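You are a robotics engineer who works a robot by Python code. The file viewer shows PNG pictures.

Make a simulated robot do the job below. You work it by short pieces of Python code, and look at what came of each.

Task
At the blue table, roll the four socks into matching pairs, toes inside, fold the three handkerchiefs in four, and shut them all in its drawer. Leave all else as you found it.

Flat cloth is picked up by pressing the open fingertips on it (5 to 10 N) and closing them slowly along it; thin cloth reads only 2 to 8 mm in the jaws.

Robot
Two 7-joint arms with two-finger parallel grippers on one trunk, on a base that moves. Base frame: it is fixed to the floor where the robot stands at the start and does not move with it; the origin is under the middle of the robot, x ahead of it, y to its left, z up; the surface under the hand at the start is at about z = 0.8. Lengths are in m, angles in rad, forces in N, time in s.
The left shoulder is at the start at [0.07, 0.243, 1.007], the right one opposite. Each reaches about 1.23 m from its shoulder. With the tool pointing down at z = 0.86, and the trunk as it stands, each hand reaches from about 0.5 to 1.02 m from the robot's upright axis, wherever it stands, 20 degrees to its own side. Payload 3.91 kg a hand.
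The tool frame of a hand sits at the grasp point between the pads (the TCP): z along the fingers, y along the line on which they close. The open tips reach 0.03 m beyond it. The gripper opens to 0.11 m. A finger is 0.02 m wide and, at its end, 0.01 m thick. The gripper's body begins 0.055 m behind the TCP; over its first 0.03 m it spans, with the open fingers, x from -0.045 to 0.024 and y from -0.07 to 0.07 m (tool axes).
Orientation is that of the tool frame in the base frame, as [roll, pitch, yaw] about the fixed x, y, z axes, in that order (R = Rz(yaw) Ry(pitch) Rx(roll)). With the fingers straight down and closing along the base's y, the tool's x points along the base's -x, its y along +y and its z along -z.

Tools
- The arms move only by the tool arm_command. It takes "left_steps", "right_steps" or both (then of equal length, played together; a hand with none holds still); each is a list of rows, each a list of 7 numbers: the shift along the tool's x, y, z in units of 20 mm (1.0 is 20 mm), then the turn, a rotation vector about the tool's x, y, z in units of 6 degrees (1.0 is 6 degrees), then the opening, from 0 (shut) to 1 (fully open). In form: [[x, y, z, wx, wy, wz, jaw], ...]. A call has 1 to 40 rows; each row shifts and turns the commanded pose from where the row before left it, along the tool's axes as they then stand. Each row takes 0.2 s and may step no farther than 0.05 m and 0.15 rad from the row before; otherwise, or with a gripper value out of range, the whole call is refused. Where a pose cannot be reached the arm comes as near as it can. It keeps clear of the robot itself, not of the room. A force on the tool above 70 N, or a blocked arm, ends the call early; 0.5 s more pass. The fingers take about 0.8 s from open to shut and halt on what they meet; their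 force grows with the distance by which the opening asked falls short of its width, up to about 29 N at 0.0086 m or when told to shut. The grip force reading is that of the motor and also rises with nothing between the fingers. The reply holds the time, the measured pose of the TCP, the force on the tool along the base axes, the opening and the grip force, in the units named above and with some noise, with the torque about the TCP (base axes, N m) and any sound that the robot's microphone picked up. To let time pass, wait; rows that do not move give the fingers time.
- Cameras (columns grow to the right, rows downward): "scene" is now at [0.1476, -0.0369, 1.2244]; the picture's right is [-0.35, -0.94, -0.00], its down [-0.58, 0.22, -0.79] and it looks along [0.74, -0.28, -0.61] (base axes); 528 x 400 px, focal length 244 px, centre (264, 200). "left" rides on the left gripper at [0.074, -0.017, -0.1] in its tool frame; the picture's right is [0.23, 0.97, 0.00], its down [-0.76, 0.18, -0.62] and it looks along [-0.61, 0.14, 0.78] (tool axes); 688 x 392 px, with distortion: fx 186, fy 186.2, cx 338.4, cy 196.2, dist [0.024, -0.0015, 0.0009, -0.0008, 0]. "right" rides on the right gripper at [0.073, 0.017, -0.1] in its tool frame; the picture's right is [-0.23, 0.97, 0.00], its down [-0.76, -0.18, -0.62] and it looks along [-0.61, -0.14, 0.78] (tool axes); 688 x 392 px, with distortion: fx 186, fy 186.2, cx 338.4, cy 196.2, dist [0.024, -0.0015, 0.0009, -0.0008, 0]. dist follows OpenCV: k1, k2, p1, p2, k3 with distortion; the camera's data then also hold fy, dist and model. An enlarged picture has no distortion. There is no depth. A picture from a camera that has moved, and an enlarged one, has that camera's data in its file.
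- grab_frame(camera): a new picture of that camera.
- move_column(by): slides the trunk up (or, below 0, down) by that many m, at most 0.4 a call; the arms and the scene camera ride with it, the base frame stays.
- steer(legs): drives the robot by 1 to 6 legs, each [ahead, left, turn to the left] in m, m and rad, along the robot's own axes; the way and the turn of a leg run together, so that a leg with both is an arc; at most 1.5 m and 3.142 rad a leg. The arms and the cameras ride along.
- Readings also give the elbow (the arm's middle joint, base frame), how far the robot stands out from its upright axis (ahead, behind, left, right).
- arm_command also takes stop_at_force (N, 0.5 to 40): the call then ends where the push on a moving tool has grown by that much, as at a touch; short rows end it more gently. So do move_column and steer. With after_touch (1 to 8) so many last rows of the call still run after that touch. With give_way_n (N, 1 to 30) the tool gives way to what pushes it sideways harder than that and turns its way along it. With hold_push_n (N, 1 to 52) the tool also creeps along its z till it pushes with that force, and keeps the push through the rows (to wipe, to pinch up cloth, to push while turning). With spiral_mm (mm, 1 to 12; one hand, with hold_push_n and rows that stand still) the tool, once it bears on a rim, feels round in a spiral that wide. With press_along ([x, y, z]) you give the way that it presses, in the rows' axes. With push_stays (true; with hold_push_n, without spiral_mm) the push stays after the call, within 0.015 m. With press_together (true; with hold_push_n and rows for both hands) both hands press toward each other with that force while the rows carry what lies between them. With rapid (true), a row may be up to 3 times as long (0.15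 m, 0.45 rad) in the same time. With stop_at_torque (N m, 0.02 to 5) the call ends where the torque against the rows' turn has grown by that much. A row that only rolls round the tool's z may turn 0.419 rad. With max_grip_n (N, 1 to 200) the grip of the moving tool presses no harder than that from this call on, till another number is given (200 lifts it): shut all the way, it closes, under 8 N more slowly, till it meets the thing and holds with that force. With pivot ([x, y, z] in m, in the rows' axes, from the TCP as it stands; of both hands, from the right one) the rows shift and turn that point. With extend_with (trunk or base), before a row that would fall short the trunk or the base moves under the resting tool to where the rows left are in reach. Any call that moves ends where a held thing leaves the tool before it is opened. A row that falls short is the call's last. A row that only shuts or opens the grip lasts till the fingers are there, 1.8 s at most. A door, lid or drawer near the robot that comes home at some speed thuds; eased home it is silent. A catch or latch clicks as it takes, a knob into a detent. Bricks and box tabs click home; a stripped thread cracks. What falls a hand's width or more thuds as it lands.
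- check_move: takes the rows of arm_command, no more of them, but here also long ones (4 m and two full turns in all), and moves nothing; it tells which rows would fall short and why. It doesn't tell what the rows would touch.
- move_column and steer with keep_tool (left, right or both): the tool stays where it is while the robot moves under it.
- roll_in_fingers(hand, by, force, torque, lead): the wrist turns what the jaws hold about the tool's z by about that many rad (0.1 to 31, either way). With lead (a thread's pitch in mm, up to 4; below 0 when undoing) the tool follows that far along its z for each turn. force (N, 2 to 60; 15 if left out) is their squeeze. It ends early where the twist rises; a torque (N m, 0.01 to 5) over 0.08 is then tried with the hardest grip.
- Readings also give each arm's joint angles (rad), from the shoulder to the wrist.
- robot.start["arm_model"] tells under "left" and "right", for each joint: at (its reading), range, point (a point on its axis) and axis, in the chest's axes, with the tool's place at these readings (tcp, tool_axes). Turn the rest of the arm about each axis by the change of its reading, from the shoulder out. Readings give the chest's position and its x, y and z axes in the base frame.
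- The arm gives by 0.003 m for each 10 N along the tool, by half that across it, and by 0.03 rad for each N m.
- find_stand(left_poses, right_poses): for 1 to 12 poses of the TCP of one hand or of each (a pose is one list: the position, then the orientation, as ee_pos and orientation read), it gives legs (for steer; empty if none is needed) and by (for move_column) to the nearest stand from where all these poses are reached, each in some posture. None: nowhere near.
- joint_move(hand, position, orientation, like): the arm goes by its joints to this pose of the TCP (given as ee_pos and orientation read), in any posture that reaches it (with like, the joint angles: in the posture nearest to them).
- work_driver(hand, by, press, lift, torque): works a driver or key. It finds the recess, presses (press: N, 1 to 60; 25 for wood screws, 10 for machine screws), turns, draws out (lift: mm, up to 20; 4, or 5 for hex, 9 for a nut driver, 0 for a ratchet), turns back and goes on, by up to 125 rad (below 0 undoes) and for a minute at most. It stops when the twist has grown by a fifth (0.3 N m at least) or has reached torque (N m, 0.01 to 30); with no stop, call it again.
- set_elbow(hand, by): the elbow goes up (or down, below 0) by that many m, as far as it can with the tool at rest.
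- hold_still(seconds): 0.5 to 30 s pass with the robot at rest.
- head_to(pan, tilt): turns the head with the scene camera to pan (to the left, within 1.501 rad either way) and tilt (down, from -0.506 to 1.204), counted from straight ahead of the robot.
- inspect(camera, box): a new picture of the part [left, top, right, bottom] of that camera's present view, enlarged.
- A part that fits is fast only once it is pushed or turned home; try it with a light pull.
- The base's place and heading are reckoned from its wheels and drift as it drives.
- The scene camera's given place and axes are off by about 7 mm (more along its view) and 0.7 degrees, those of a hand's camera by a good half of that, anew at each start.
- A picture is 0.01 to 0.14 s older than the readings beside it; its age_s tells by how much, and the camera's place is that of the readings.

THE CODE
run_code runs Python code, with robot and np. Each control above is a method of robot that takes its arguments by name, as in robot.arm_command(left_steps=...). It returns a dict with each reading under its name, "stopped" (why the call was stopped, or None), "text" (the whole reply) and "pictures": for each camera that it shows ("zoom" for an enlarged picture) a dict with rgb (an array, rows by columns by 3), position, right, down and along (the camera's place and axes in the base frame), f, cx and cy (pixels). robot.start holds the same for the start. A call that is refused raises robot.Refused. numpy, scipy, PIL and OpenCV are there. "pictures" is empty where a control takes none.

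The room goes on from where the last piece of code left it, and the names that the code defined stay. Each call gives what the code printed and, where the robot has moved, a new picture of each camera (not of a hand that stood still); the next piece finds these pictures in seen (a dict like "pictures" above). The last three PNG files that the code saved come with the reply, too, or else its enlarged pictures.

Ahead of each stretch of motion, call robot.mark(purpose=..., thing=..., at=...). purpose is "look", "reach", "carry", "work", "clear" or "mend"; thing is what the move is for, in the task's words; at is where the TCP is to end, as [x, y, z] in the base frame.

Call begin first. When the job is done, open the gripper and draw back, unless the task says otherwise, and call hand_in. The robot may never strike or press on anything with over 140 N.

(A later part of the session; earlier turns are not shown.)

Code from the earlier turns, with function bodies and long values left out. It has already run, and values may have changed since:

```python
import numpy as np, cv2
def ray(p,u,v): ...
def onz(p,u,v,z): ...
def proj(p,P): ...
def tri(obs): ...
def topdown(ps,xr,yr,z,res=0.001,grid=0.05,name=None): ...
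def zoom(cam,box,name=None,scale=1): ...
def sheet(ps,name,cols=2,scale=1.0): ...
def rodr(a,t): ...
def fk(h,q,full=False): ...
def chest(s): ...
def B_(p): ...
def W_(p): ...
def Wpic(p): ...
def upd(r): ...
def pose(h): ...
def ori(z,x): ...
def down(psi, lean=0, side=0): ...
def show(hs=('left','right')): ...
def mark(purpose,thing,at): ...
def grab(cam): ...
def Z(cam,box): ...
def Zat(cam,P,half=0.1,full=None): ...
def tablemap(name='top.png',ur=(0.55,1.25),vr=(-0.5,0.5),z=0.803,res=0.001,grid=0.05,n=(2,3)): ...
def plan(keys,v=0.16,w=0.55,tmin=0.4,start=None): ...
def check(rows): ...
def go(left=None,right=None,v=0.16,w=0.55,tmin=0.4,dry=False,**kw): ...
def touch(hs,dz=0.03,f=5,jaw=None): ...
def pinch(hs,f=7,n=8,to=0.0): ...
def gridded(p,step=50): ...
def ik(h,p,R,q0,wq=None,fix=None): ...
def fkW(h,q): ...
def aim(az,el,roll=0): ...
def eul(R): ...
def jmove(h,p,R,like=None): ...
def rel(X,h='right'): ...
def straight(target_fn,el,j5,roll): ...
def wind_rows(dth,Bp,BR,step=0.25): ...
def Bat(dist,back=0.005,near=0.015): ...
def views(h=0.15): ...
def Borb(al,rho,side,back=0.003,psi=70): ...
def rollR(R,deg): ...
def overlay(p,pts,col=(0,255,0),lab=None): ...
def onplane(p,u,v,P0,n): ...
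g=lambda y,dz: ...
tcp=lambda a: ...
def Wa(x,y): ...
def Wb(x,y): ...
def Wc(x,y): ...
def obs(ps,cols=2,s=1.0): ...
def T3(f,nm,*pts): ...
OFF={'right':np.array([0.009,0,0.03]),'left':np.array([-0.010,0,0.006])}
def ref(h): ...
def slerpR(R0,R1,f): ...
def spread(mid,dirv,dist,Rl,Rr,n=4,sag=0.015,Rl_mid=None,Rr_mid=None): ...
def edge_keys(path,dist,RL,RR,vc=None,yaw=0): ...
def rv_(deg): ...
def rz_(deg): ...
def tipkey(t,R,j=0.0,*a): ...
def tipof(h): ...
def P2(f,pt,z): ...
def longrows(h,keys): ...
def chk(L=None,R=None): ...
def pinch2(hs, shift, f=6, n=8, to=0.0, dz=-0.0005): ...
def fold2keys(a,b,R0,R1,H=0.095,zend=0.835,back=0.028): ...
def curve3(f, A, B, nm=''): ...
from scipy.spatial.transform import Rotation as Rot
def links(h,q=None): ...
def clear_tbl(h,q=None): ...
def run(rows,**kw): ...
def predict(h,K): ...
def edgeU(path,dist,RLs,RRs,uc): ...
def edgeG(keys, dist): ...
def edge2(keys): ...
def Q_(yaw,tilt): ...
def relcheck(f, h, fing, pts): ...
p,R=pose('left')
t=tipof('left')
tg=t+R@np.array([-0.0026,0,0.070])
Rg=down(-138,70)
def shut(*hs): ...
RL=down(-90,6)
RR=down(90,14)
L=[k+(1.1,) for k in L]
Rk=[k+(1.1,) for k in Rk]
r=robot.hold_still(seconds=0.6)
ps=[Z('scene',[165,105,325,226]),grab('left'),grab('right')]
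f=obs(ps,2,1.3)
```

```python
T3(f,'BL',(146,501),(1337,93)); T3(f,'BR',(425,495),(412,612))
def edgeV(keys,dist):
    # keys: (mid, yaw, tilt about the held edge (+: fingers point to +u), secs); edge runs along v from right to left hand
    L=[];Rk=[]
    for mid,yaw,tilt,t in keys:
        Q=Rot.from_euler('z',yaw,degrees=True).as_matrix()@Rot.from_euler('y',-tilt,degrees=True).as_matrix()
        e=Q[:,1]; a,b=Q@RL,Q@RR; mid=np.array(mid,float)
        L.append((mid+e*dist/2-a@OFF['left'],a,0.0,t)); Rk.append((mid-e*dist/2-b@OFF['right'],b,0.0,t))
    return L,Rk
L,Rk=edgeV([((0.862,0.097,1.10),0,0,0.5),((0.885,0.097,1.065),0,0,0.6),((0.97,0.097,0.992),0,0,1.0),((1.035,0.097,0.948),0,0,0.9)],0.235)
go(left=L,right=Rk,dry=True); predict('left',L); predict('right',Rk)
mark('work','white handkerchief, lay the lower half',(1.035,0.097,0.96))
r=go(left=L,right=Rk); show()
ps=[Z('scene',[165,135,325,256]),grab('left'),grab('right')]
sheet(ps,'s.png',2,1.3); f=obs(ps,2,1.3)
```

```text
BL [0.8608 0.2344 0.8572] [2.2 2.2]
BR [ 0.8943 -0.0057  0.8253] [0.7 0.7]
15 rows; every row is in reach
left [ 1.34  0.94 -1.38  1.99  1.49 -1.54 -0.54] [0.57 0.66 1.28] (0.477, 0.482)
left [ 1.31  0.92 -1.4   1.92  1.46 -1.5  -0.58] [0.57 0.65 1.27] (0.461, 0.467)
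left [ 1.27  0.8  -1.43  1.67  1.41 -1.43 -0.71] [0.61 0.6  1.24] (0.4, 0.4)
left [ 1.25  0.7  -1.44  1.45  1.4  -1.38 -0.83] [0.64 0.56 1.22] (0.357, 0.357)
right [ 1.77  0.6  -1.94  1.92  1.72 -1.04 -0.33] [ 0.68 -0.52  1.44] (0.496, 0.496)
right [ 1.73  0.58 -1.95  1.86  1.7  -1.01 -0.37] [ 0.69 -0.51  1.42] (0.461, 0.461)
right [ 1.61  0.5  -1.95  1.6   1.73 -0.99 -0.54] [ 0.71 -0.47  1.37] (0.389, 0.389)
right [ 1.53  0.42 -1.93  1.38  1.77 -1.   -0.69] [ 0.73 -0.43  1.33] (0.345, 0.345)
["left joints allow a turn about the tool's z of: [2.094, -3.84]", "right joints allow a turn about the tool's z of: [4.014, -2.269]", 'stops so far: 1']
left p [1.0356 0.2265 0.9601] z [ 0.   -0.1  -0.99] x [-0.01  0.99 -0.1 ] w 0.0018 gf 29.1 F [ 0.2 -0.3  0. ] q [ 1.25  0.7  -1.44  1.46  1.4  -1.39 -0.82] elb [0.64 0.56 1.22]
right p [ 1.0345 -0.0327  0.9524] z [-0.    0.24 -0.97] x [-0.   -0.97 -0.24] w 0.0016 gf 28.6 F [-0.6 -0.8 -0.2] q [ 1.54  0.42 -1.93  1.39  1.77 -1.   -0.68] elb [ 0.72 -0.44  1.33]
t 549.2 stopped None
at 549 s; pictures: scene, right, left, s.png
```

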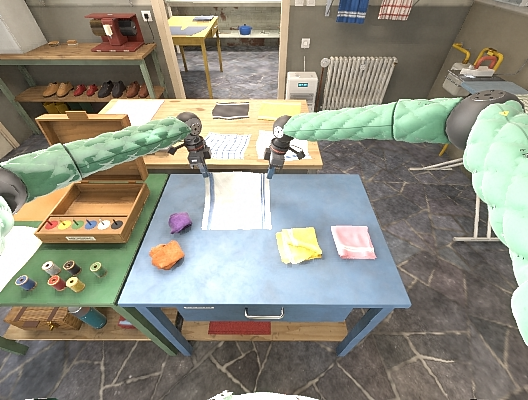

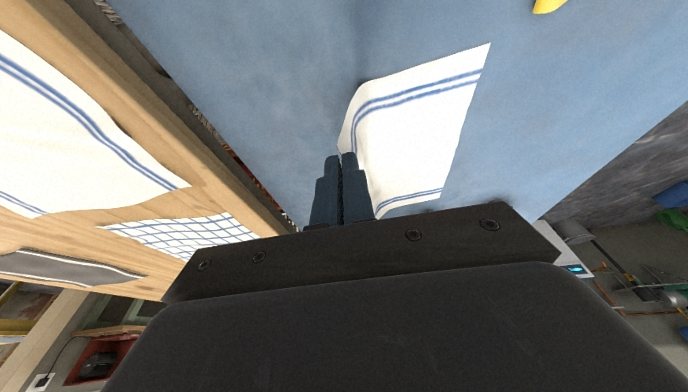

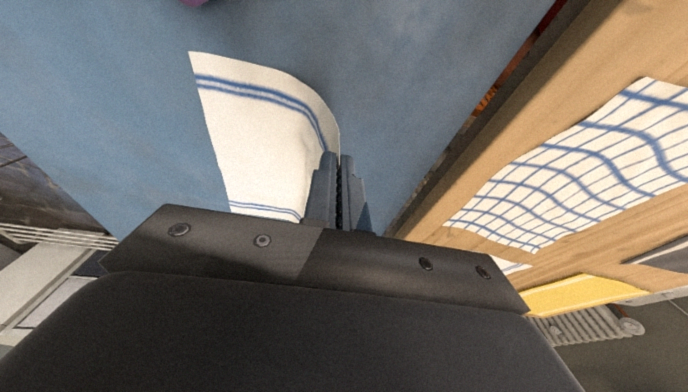

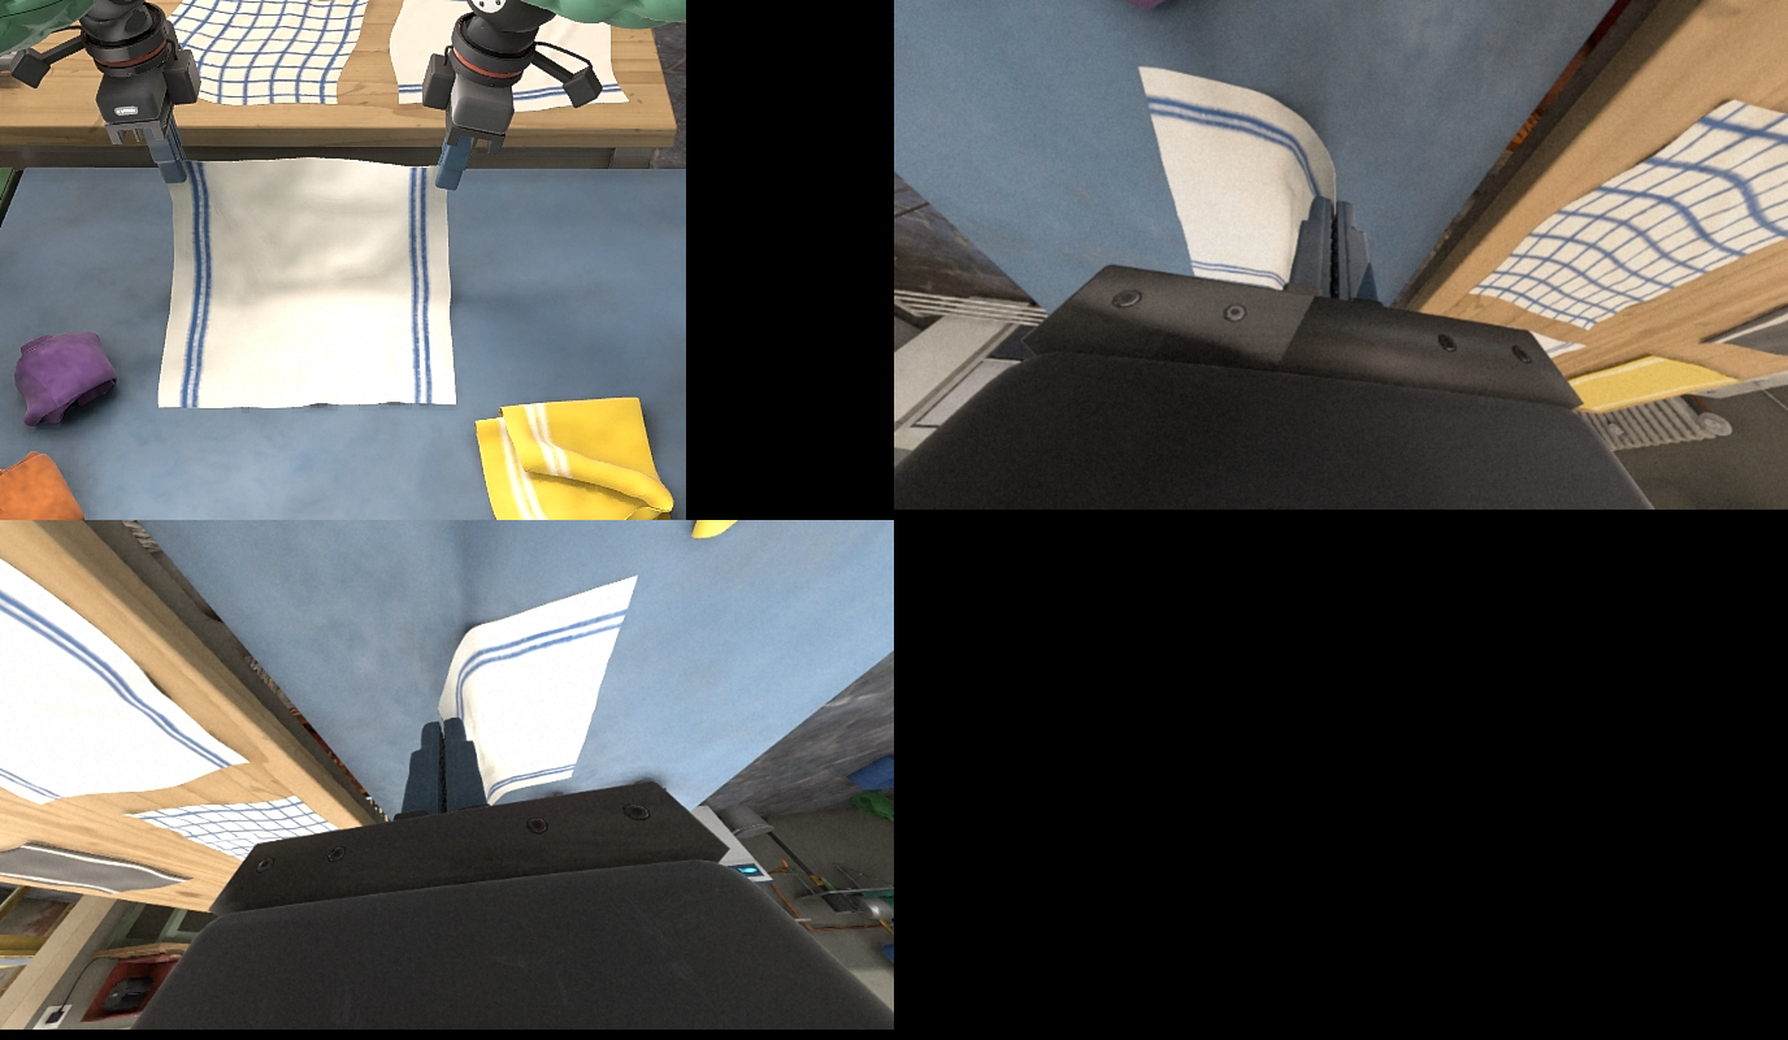

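```python
for x in f((159,406),(1139,66),(456,403),(638,575)): print(np.round(onz(x[0],*x[1:],0.802),4))
print(np.round(ref('left'),4),np.round(ref('right'),4))
```

```text
[0.8679 0.2321 0.802 ]
[0.8645 0.2412 0.802 ]
[ 0.8703 -0.0341  0.802 ]
[ 0.8671 -0.0353  0.802 ]
[1.0357 0.2152 0.9482] [ 1.0345 -0.0211  0.947 ]
at 549 s; pictures: none, as the robot has not moved
```

```python
L,Rk=edgeV([((1.0,0.098,0.925),0,5,0.7),((0.945,0.098,0.877),0.5,12,0.9),((0.908,0.098,0.847),1,18,0.7),((0.886,0.098,0.832),1.2,21,0.7)],0.234)
print(L[-1][1][:,2])
go(left=L,right=Rk,dry=True)
mark('work','white handkerchief, first fold',(0.886,0.098,0.845))
r=go(left=L,right=Rk); show()
ps=[Z('left',[200,60,480,220]),Z('right',[200,60,480,220]),Z('scene',[180,165,300,256])]
sheet(ps,'s.png',2,1.3); f=obs(ps,2,1.3); print(tipof('left'),tipof('right'))
```

```text
[ 0.35851569 -0.09704156 -0.92846618]
15 rows; every row is in reach
["left joints allow a turn about the tool's z of: [3.142, -4.712]", "right joints allow a turn about the tool's z of: [4.363, -3.491]", 'stops so far: 1']
left p [0.879  0.2265 0.8439] z [ 0.35 -0.1  -0.93] x [ 0.02  0.99 -0.1 ] w 0.0018 gf 29.3 F [ 0.3 -0.5  0.1] q [ 1.01  0.91 -1.52  1.89  0.81 -1.06 -0.42] elb [0.53 0.64 1.17]
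right p [ 0.887  -0.0297  0.838 ] z [ 0.34  0.25 -0.91] x [ 0.1  -0.97 -0.23] w 0.0016 gf 28.7 F [-0.8 -0.9 -0.1] q [ 1.45  0.52 -2.1   1.8   0.86 -0.75  0.03] elb [ 0.7  -0.49  1.28]
t 552.7 stopped None
[0.8895755  0.22357461 0.81598793] [ 0.8972022  -0.02228111  0.81077722]
at 553 s; pictures: scene, right, left, s.png
```

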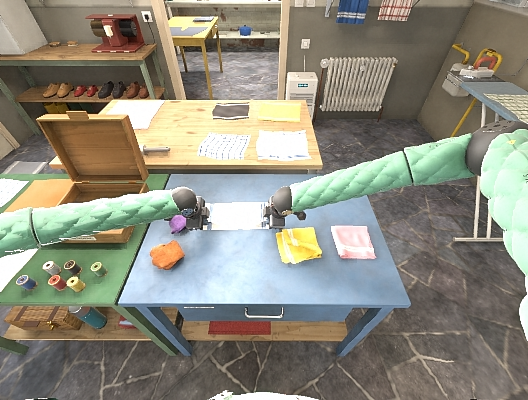

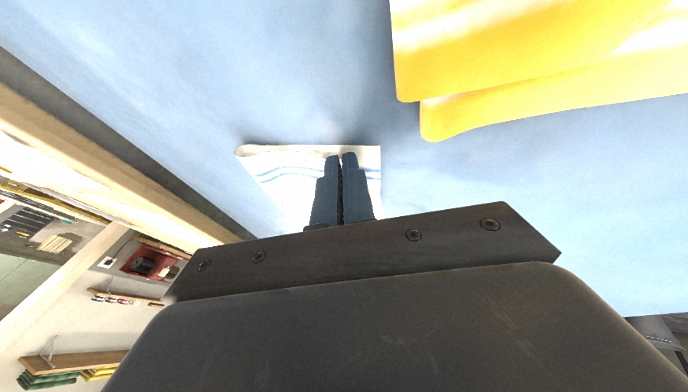

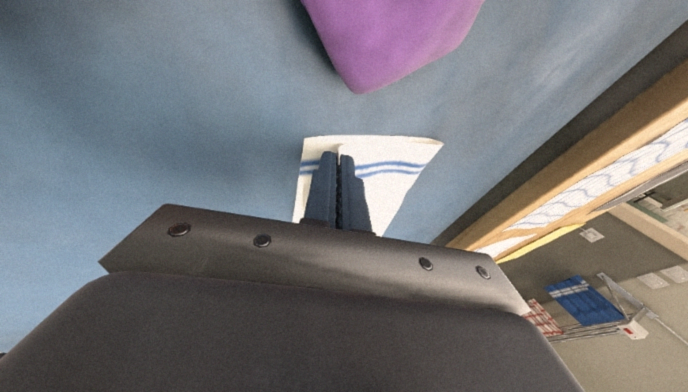

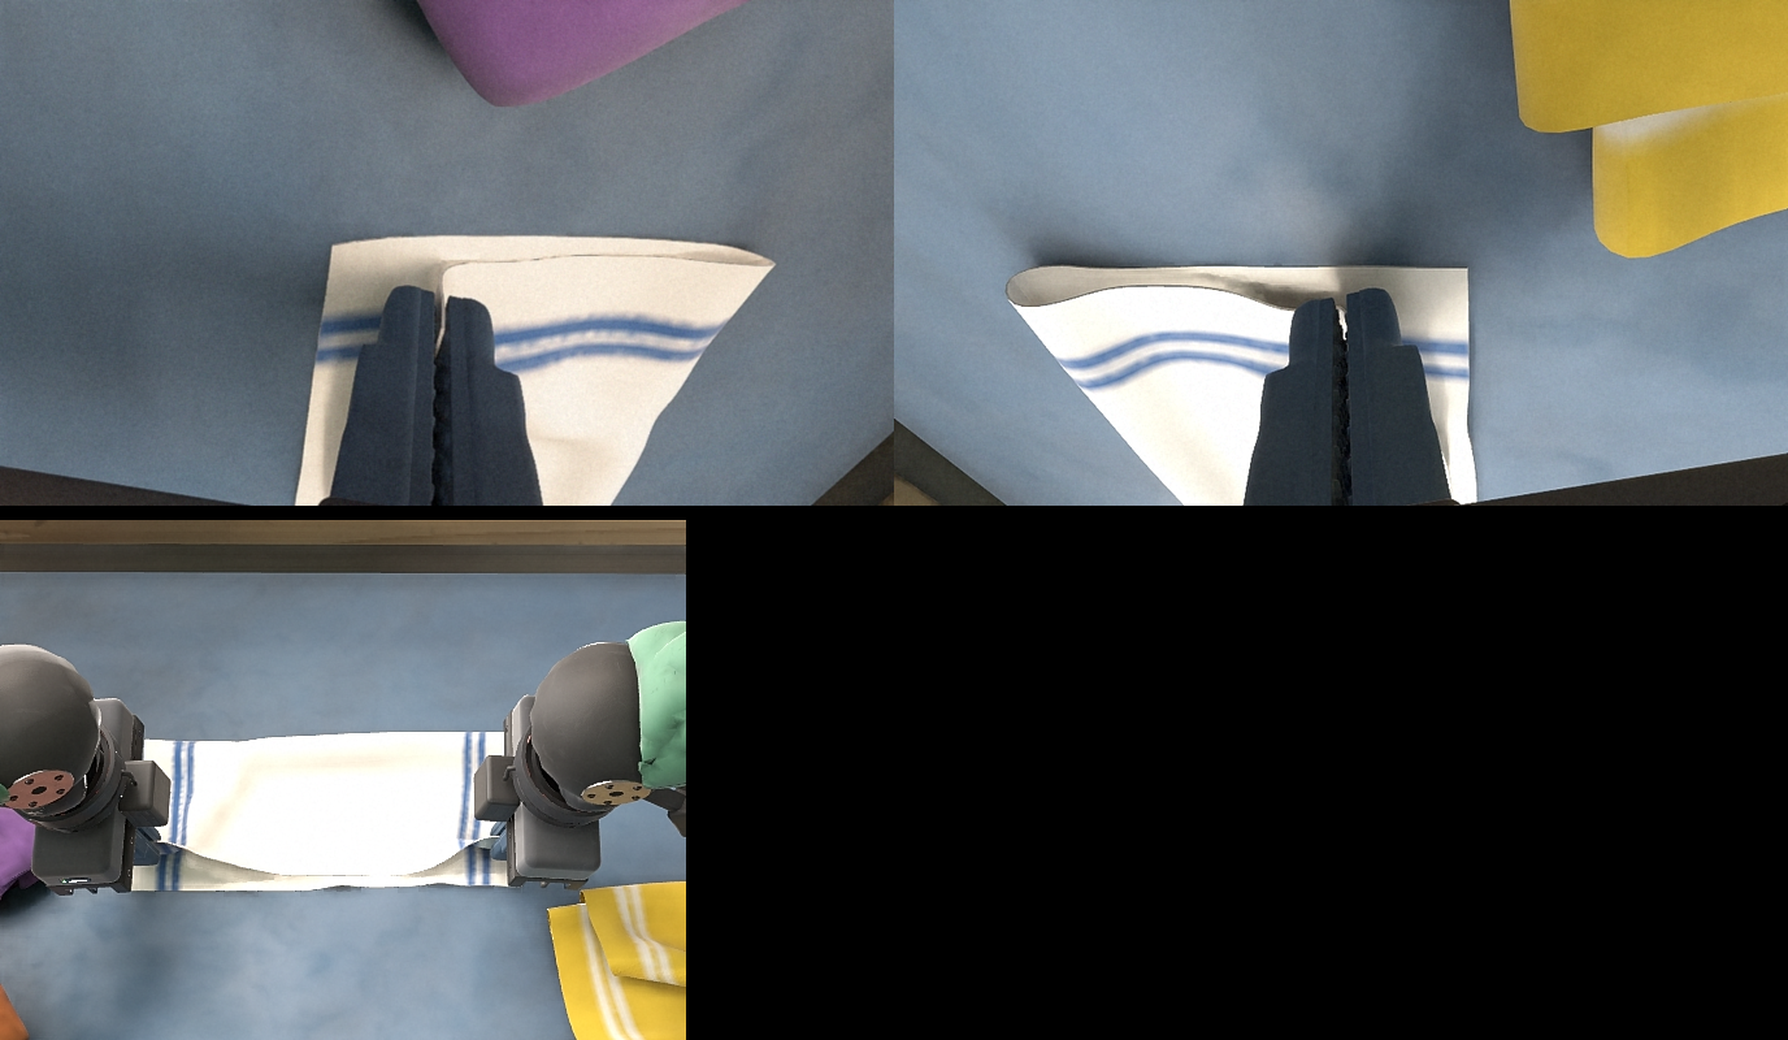

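```python
L,Rk=edgeV([((0.880,0.099,0.832),1.0,22,0.5)],0.237)
Rl,Rr=L[0][1],Rk[0][1]
tl=L[0][0]+0.03*Rl[:,2]; tr=Rk[0][0]+0.03*Rr[:,2]
L+=[tipkey(tl+[-0.004,0,0.002],Rl,0.022,0.6),tipkey(tl+[-0.022,0.0,0.04],Rl,0.03,0.6),tipkey((0.885,0.215,0.895),down(-75,6,-6),0.036,0.7)]
Rk+=[tipkey(tr+[-0.004,0,0.002],Rr,0.022,0.6),tipkey(tr+[-0.022,-0.004,0.04],Rr,0.03,0.6),tipkey((0.90,-0.02,0.895),down(100,10,6),0.036,0.7)]
mark('clear','white handkerchief',(0.89,0.098,0.925))
r=go(left=L,right=Rk); show()
ps=[Zat('left',[0.93,0.22,0.803],0.09),Zat('right',[0.93,-0.02,0.803],0.09),Z('scene',[180,165,300,256])]
sheet(ps,'s.png',2,1.3); f=obs(ps,2,1.3)
```

```text
["left joints allow a turn about the tool's z of: [2.793, -4.014]", "right joints allow a turn about the tool's z of: [3.491, -2.443]", 'stops so far: 1']
left p [0.8804 0.2171 0.9246] z [ 0.13 -0.07 -0.99] x [-0.26  0.96 -0.1 ] w 0.0346 gf 0.0 F [ 0.5 -0.3 -0.1] q [ 1.12  0.88 -1.45  1.9   1.14 -1.31 -0.27] elb [0.56 0.63 1.2 ]
right p [ 0.8972 -0.0261  0.9242] z [ 0.08  0.19 -0.98] x [ 0.17 -0.97 -0.17] w 0.0357 gf 0.1 F [-0.2 -0.8 -0.3] q [ 1.64  0.47 -2.12  1.76  1.48 -0.84 -0.43] elb [ 0.71 -0.47  1.37]
t 555.8 stopped None
at 556 s; pictures: scene, right, left, s.png
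```

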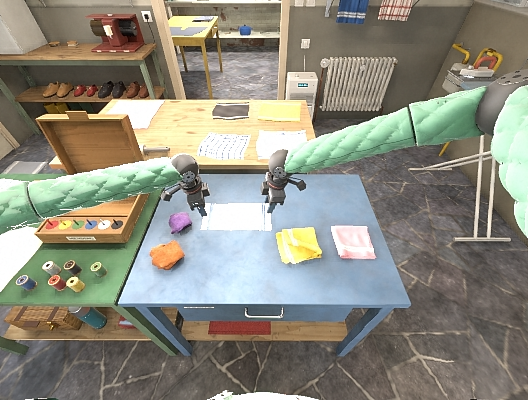

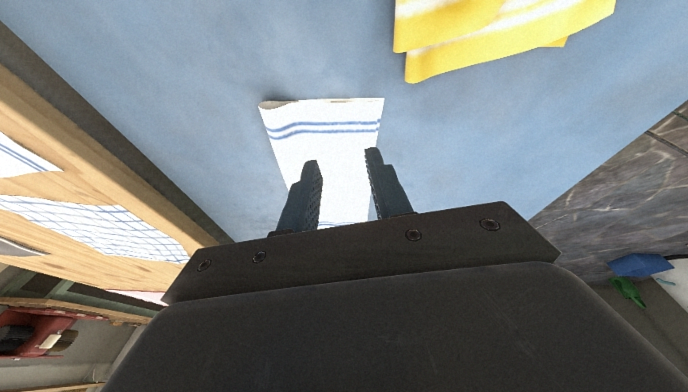

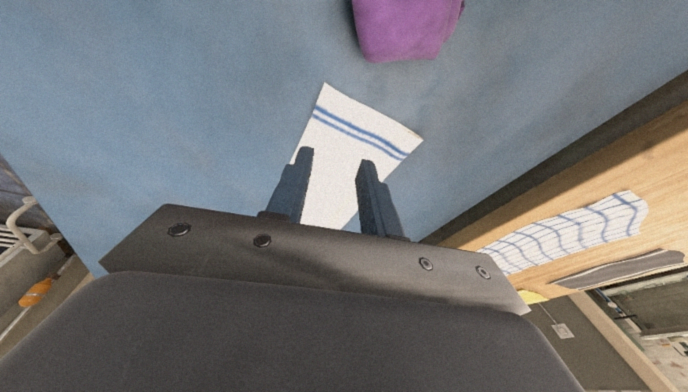

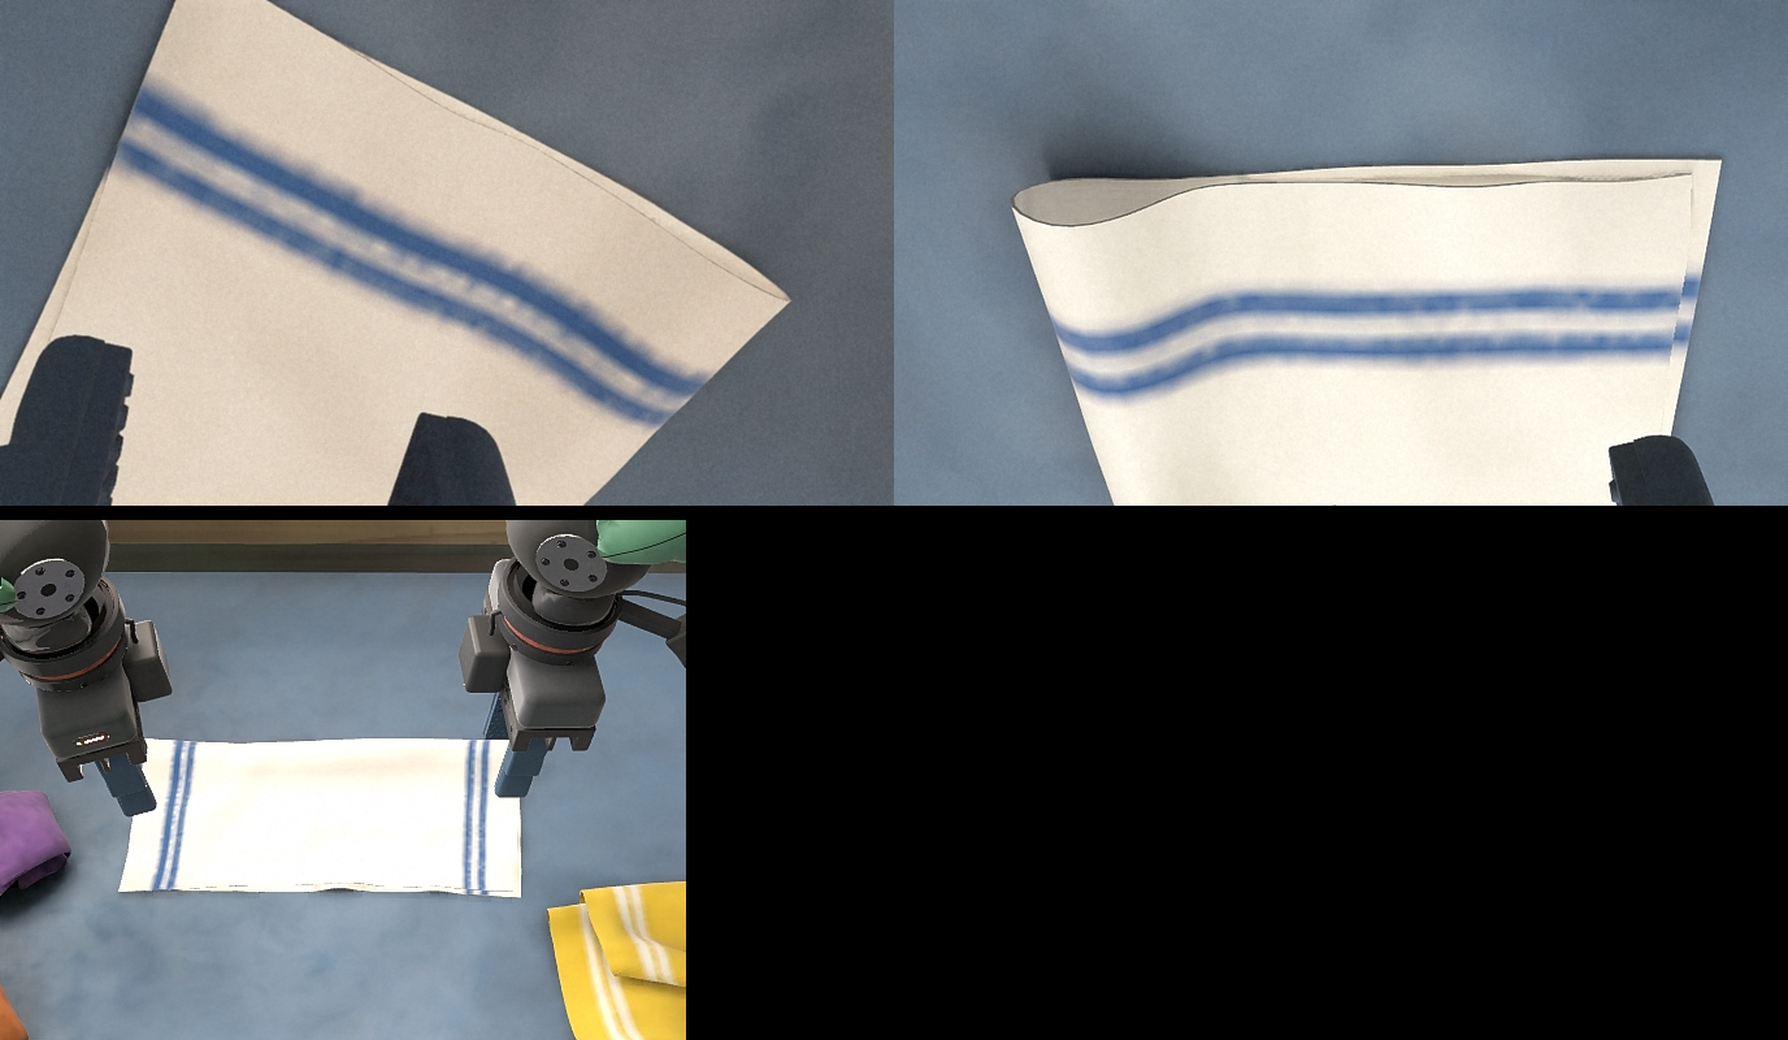

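```python
for nm,x,z in zip(('L fold','R fold','R near','L near sc','R near sc'),f((790,300),(1013,207),(1721,160),(118,891),(521,897)),(0.805,0.807,0.802,0.802,0.802)): print(nm,np.round(onz(x[0],*x[1:],z),4))
print(np.round(onz(seen['left'] if False else grab('left'),325,82,0.802),4))
RLn=down(0,8,3.5); RRf=down(180,8,-3.5)
L=[tipkey((0.88,0.225,0.865),down(-38,7,1),0.038),tipkey((0.886,0.224,0.818),RLn,0.038),tipkey((0.886,0.224,0.801),RLn,0.038),tipkey((0.887,0.1,0.90),down(0,8,-5),0),tipkey((0.888,-0.015,0.813),down(0,8,-22),0)]
Rk=[tipkey((0.975,0.10,0.885),down(140,9,0),0.038),tipkey((0.979,0.224,0.818),RRf,0.038),tipkey((0.979,0.224,0.801),RRf,0.038),tipkey((0.98,0.1,0.90),down(180,8,5),0),tipkey((0.981,-0.015,0.813),down(180,8,22),0)]
chk(L,Rk); predict('left',L); predict('right',Rk)
```

```text
L fold [1.0009 0.2445 0.805 ]
R fold [ 0.9921 -0.0326  0.807 ]
R near [ 0.8569 -0.0337  0.802 ]
L near sc [0.8657 0.2379 0.802 ]
R near sc [ 0.8598 -0.0332  0.802 ]
[0.8618 0.2446 0.802 ]
every row is in reach
left [ 1.03  0.88 -1.39  1.86  1.15 -1.31  0.31] [0.55 0.64 1.17] (0.29, 0.29)
left [ 0.92  0.85 -1.32  1.82  1.01 -1.3   0.97] [0.54 0.62 1.13] (0.242, 0.242)
left [ 0.9   0.84 -1.33  1.8   0.99 -1.28  0.96] [0.54 0.62 1.12] (0.225, 0.225)
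left [ 1.05  0.63 -1.36  1.85  0.97 -1.61  1.18] [0.63 0.53 1.13] (0.316, 0.323)
left [ 1.05  0.31 -1.53  1.57  0.82 -1.79  1.3 ] [0.68 0.37 1.09] (0.221, 0.221)
right [ 1.49  0.19 -1.94  1.3   1.76 -1.14 -1.4 ] [ 0.76 -0.31  1.3 ] (0.31, 0.31)
right [ 1.38 -0.14 -1.97  0.89  1.74 -1.28 -2.13] [ 0.74 -0.14  1.24] (0.243, 0.243)
right [ 1.36 -0.15 -1.97  0.86  1.73 -1.27 -2.15] [ 0.74 -0.13  1.23] (0.226, 0.226)
right [ 1.49  0.19 -1.9   1.28  1.76 -1.2  -2.1 ] [ 0.76 -0.31  1.3 ] (0.324, 0.324)
right [ 1.31  0.44 -1.81  1.34  1.81 -0.96 -2.36] [ 0.71 -0.44  1.22] (0.222, 0.222)
at 556 s; pictures: scene
```

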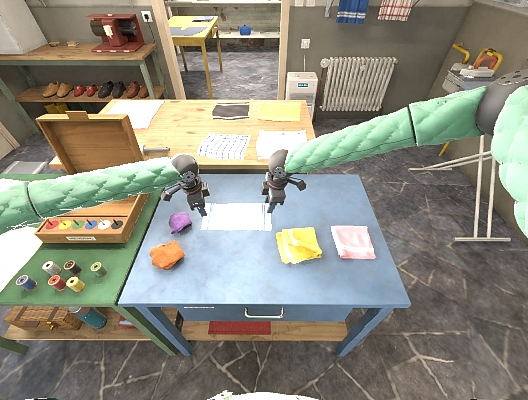

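```python
mark('reach','white handkerchief, its two left corners',(0.932,0.227,0.85))
L=[tipkey((0.875,0.227,0.865),down(-38,7,1),0.038,1.3),tipkey((0.885,0.227,0.818),RLn,0.038,1.4)]
Rk=[tipkey((0.985,0.11,0.885),down(140,9,0),0.038,1.3),tipkey((0.979,0.227,0.818),RRf,0.038,1.4)]
r=go(left=L,right=Rk,w=0.65); show()
ps=[Zat('left',[0.885,0.227,0.803],0.05),Zat('right',[0.979,0.227,0.803],0.05)]
sheet(ps,'s.png',2,1.0); f=obs(ps,2,1.0)
```

```text
["left joints allow a turn about the tool's z of: [4.189, -3.142]", "right joints allow a turn about the tool's z of: [5.236, -0.698]", 'stops so far: 1']
left p [0.8819 0.2297 0.8474] z [ 0.14 -0.07 -0.99] x [-0.99  0.   -0.14] w 0.0374 gf 0.1 F [ 0.4 -0.2  0.2] q [ 0.92  0.85 -1.33  1.82  1.01 -1.29  0.97] elb [0.53 0.62 1.13]
right p [0.9829 0.23   0.847 ] z [-0.15 -0.06 -0.99] x [ 0.99  0.   -0.15] w 0.0387 gf 0.1 F [-0.7 -1.  -0.4] q [ 1.39 -0.14 -1.99  0.89  1.77 -1.27 -2.14] elb [ 0.74 -0.14  1.24]
t 558.9 stopped None
at 559 s; pictures: scene, right, left, s.png
```

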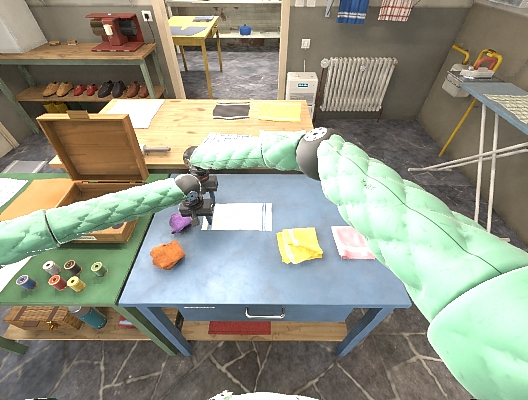

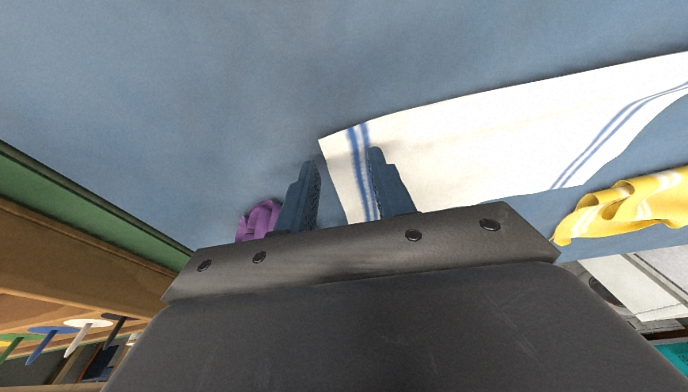

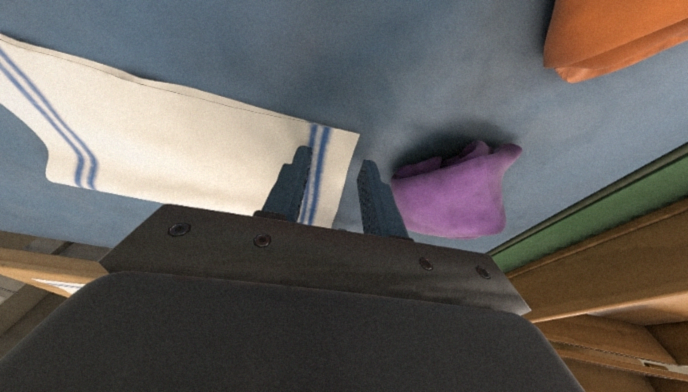

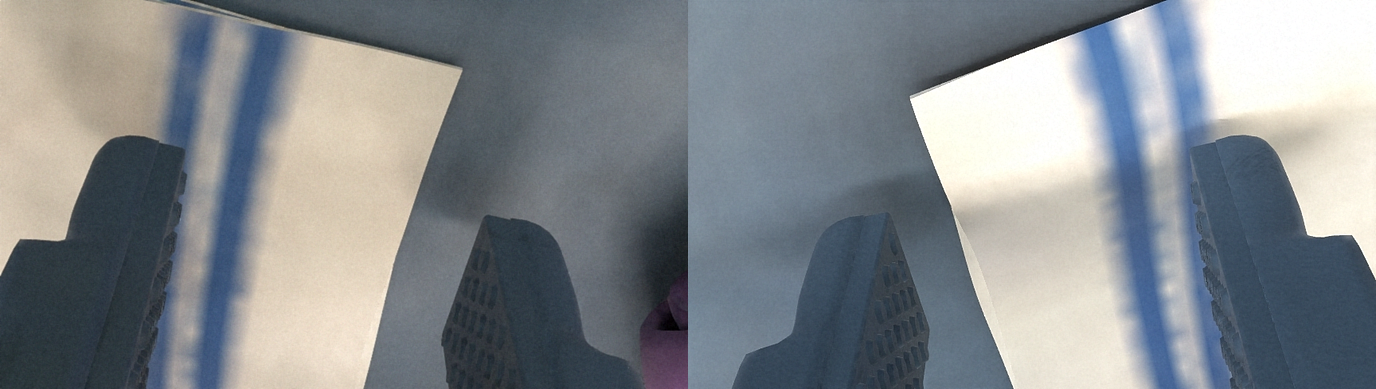

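```python
relcheck(f,'left',[(183,147),(487,215)],[(462,68),(405,230)])
relcheck(f,'right',[(1191,147),(888,213)],[(910,96),(960,235)])
```

```text
left tips [0.8861 0.2277 0.8178] cam offset [-0.0018 -0.0026  0.    ]
   [0.8637 0.2404 0.8025] y 0.0124 x 0.0224
   [0.8906 0.2398 0.8025] y 0.0122 x -0.0044
right tips [0.9785 0.228  0.8174] cam offset [ 0.0015 -0.0029  0.    ]
   [0.9972 0.2423 0.8025] y -0.0140 x 0.0187
   [0.9733 0.2417 0.8025] y -0.0137 x -0.0052
at 559 s; pictures: none, as the robot has not moved
```

```python
mark('work','white handkerchief, pinch both left corners',(0.932,0.216,0.83))
r=go(left=[tipkey((0.885,0.2265,0.808),RLn,0.038,0.5)],right=[tipkey((0.978,0.228,0.808),RRf,0.038,0.5)])
r=touch(['left','right'],0.012,3)
sh=(0,-0.012,0)
r=pinch2(['left','right'],{'left':sh,'right':sh},f=6.5,n=8,dz=-0.001); show()
tl,tr=tipof('left'),tipof('right')
r=go(left=[tipkey(tl+[0,0,0.006],RLn,0,0.6)],right=[tipkey(tr+[0,0,0.006],RRf,0,0.6)]); show()
ps=[Zat('left',tipof('left'),0.05),Zat('right',tipof('right'),0.05),Z('scene',[180,165,300,256])]
sheet(ps,'s.png',2,1.3); f=obs(ps,2,1.3)
```

```text
["left joints allow a turn about the tool's z of: [4.189, -3.142]", "right joints allow a turn about the tool's z of: [5.236, -0.698]", 'stops so far: 1']
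["left joints allow a turn about the tool's z of: [4.189, -3.142]", "right joints allow a turn about the tool's z of: [5.236, -0.698]", 'stops so far: 1', "stopped in row 3 (right hand): the force on the tool changed by as much as was asked; the commanded pose now lies on the row's line, as far along as the tool got"]
["left joints allow a turn about the tool's z of: [4.189, -2.967]", "right joints allow a turn about the tool's z of: [5.236, -0.698]", 'stops so far: 1']
left p [0.8815 0.2164 0.8322] z [ 0.15 -0.06 -0.99] x [-0.99 -0.   -0.15] w 0.0051 gf 3.1 F [1.4 0.9 6.5] q [ 0.91  0.82 -1.33  1.8   0.98 -1.29  0.98] elb [0.54 0.61 1.12]
right p [0.9816 0.2177 0.8317] z [-0.13 -0.05 -0.99] x [ 0.99 -0.   -0.13] w 0.0078 gf 25.3 F [-0.4  1.   6.9] q [ 1.37 -0.12 -1.98  0.91  1.74 -1.25 -2.13] elb [ 0.74 -0.15  1.23]
t 563.7 stopped None
["left joints allow a turn about the tool's z of: [4.189, -2.967]", "right joints allow a turn about the tool's z of: [5.236, -0.698]", 'stops so far: 1']
left p [0.8811 0.2158 0.8361] z [ 0.14 -0.07 -0.99] x [-0.99 -0.   -0.14] w 0.0021 gf 28.4 F [ 0.5 -0.3  0.1] q [ 0.91  0.82 -1.32  1.8   1.   -1.29  0.98] elb [0.54 0.61 1.12]
right p [0.9818 0.2174 0.8352] z [-0.14 -0.07 -0.99] x [ 0.99  0.   -0.14] w 0.0078 gf 25.4 F [-0.9 -0.9 -0.4] q [ 1.37 -0.12 -1.98  0.9   1.74 -1.27 -2.14] elb [ 0.74 -0.15  1.24]
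t 564.8 stopped None
at 565 s; pictures: scene, right, left, s.png
```

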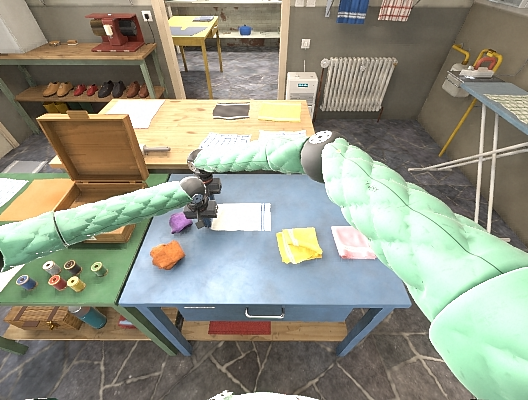

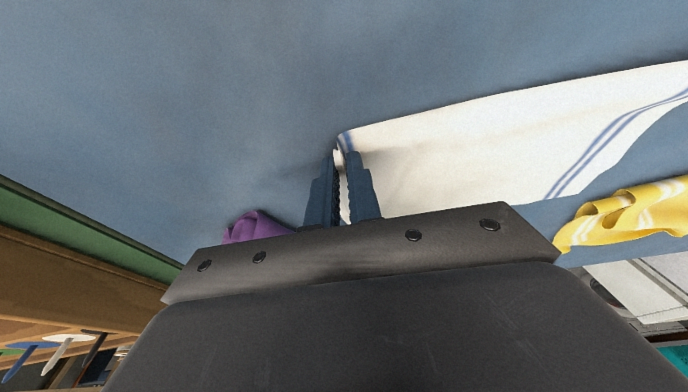

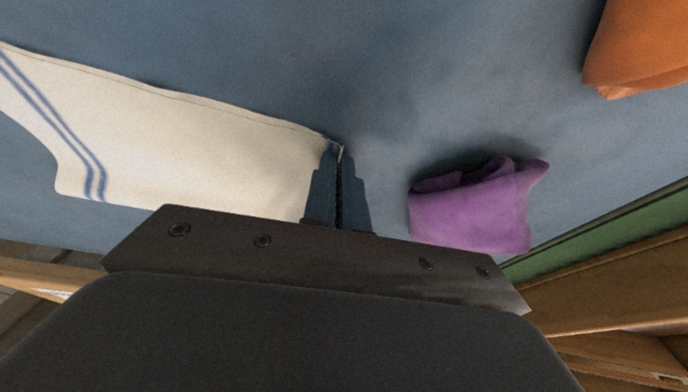

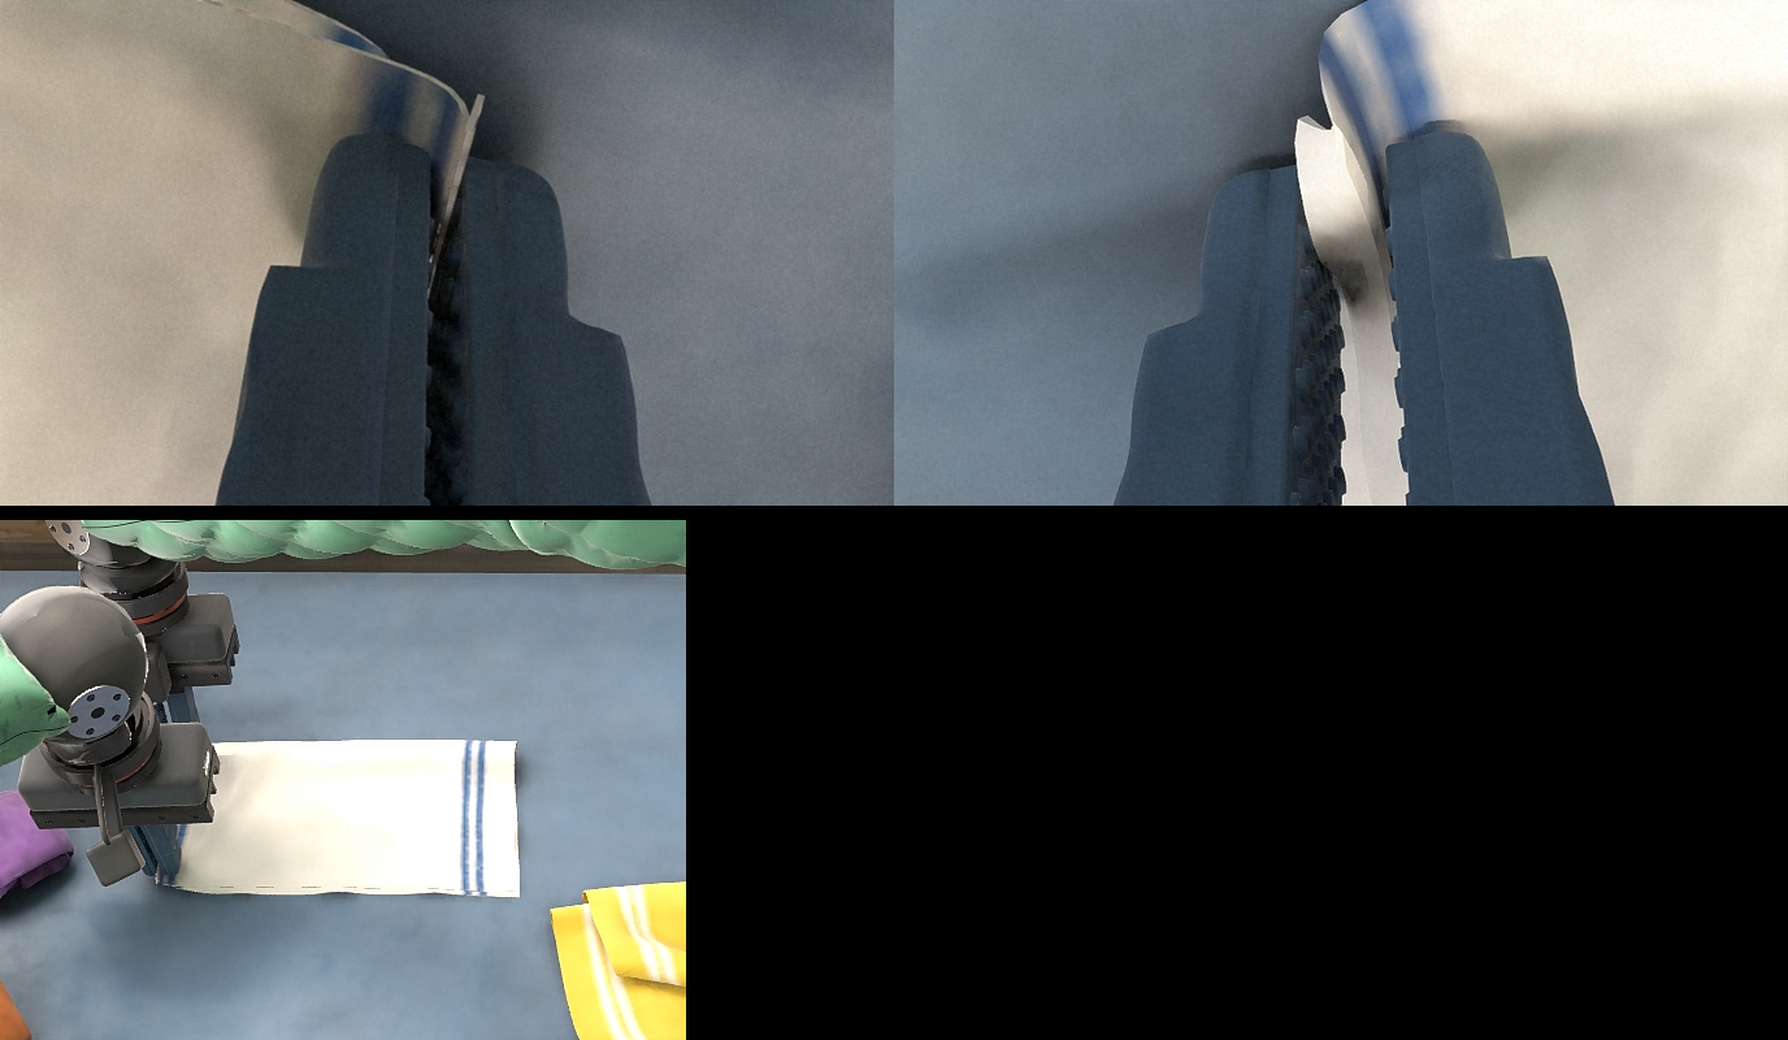

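```python
print([np.round(onz(x[0],*x[1:],z),4) for x,z in zip(f((519,896),(517,741)),(0.802,0.807))])
tl,tr=tipof('left'),tipof('right')
RLe=down(0,8,-15); RRe=down(180,8,15)
L=fold2keys(tl,(0.884,-0.003,0.812),RLn,RLe,H=0.095); Rk=fold2keys(tr,(0.977,-0.003,0.812),RRf,RRe,H=0.095)
L=[(k[0],k[1],k[2],k[3]*1.3) for k in L]; Rk=[(k[0],k[1],k[2],k[3]*1.3) for k in Rk]
go(left=L,right=Rk,dry=True)
mark('work','white handkerchief, second fold',(0.93,0.018,0.865))
r=go(left=L,right=Rk); show()
ps=[Z('left',[200,60,480,220]),Z('right',[200,60,480,220]),Z('scene',[200,165,320,256])]
sheet(ps,'s.png',2,1.3); f=obs(ps,2,1.3)
```

```text
[array([ 0.861 , -0.0298,  0.802 ]), array([ 0.9981, -0.0314,  0.807 ])]
17 rows; every row is in reach
["left joints allow a turn about the tool's z of: [4.538, -2.618]", "right joints allow a turn about the tool's z of: [5.585, -0.698]", 'stops so far: 1']
left p [0.8794 0.0175 0.8623] z [ 0.13  0.26 -0.96] x [-0.99  0.01 -0.14] w 0.0019 gf 29.3 F [ 0.5 -0.3  0.1] q [ 1.03  0.44 -1.47  1.7   0.85 -1.71  1.26] elb [0.66 0.43 1.1 ]
right p [0.9811 0.0178 0.8643] z [-0.13  0.26 -0.96] x [ 0.99 -0.   -0.14] w 0.0077 gf 25.1 F [-1.  -1.  -0.4] q [ 1.39  0.35 -1.88  1.34  1.76 -1.03 -2.22] elb [ 0.72 -0.4   1.25]
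t 569.2 stopped None
at 569 s; pictures: scene, right, left, s.png
```

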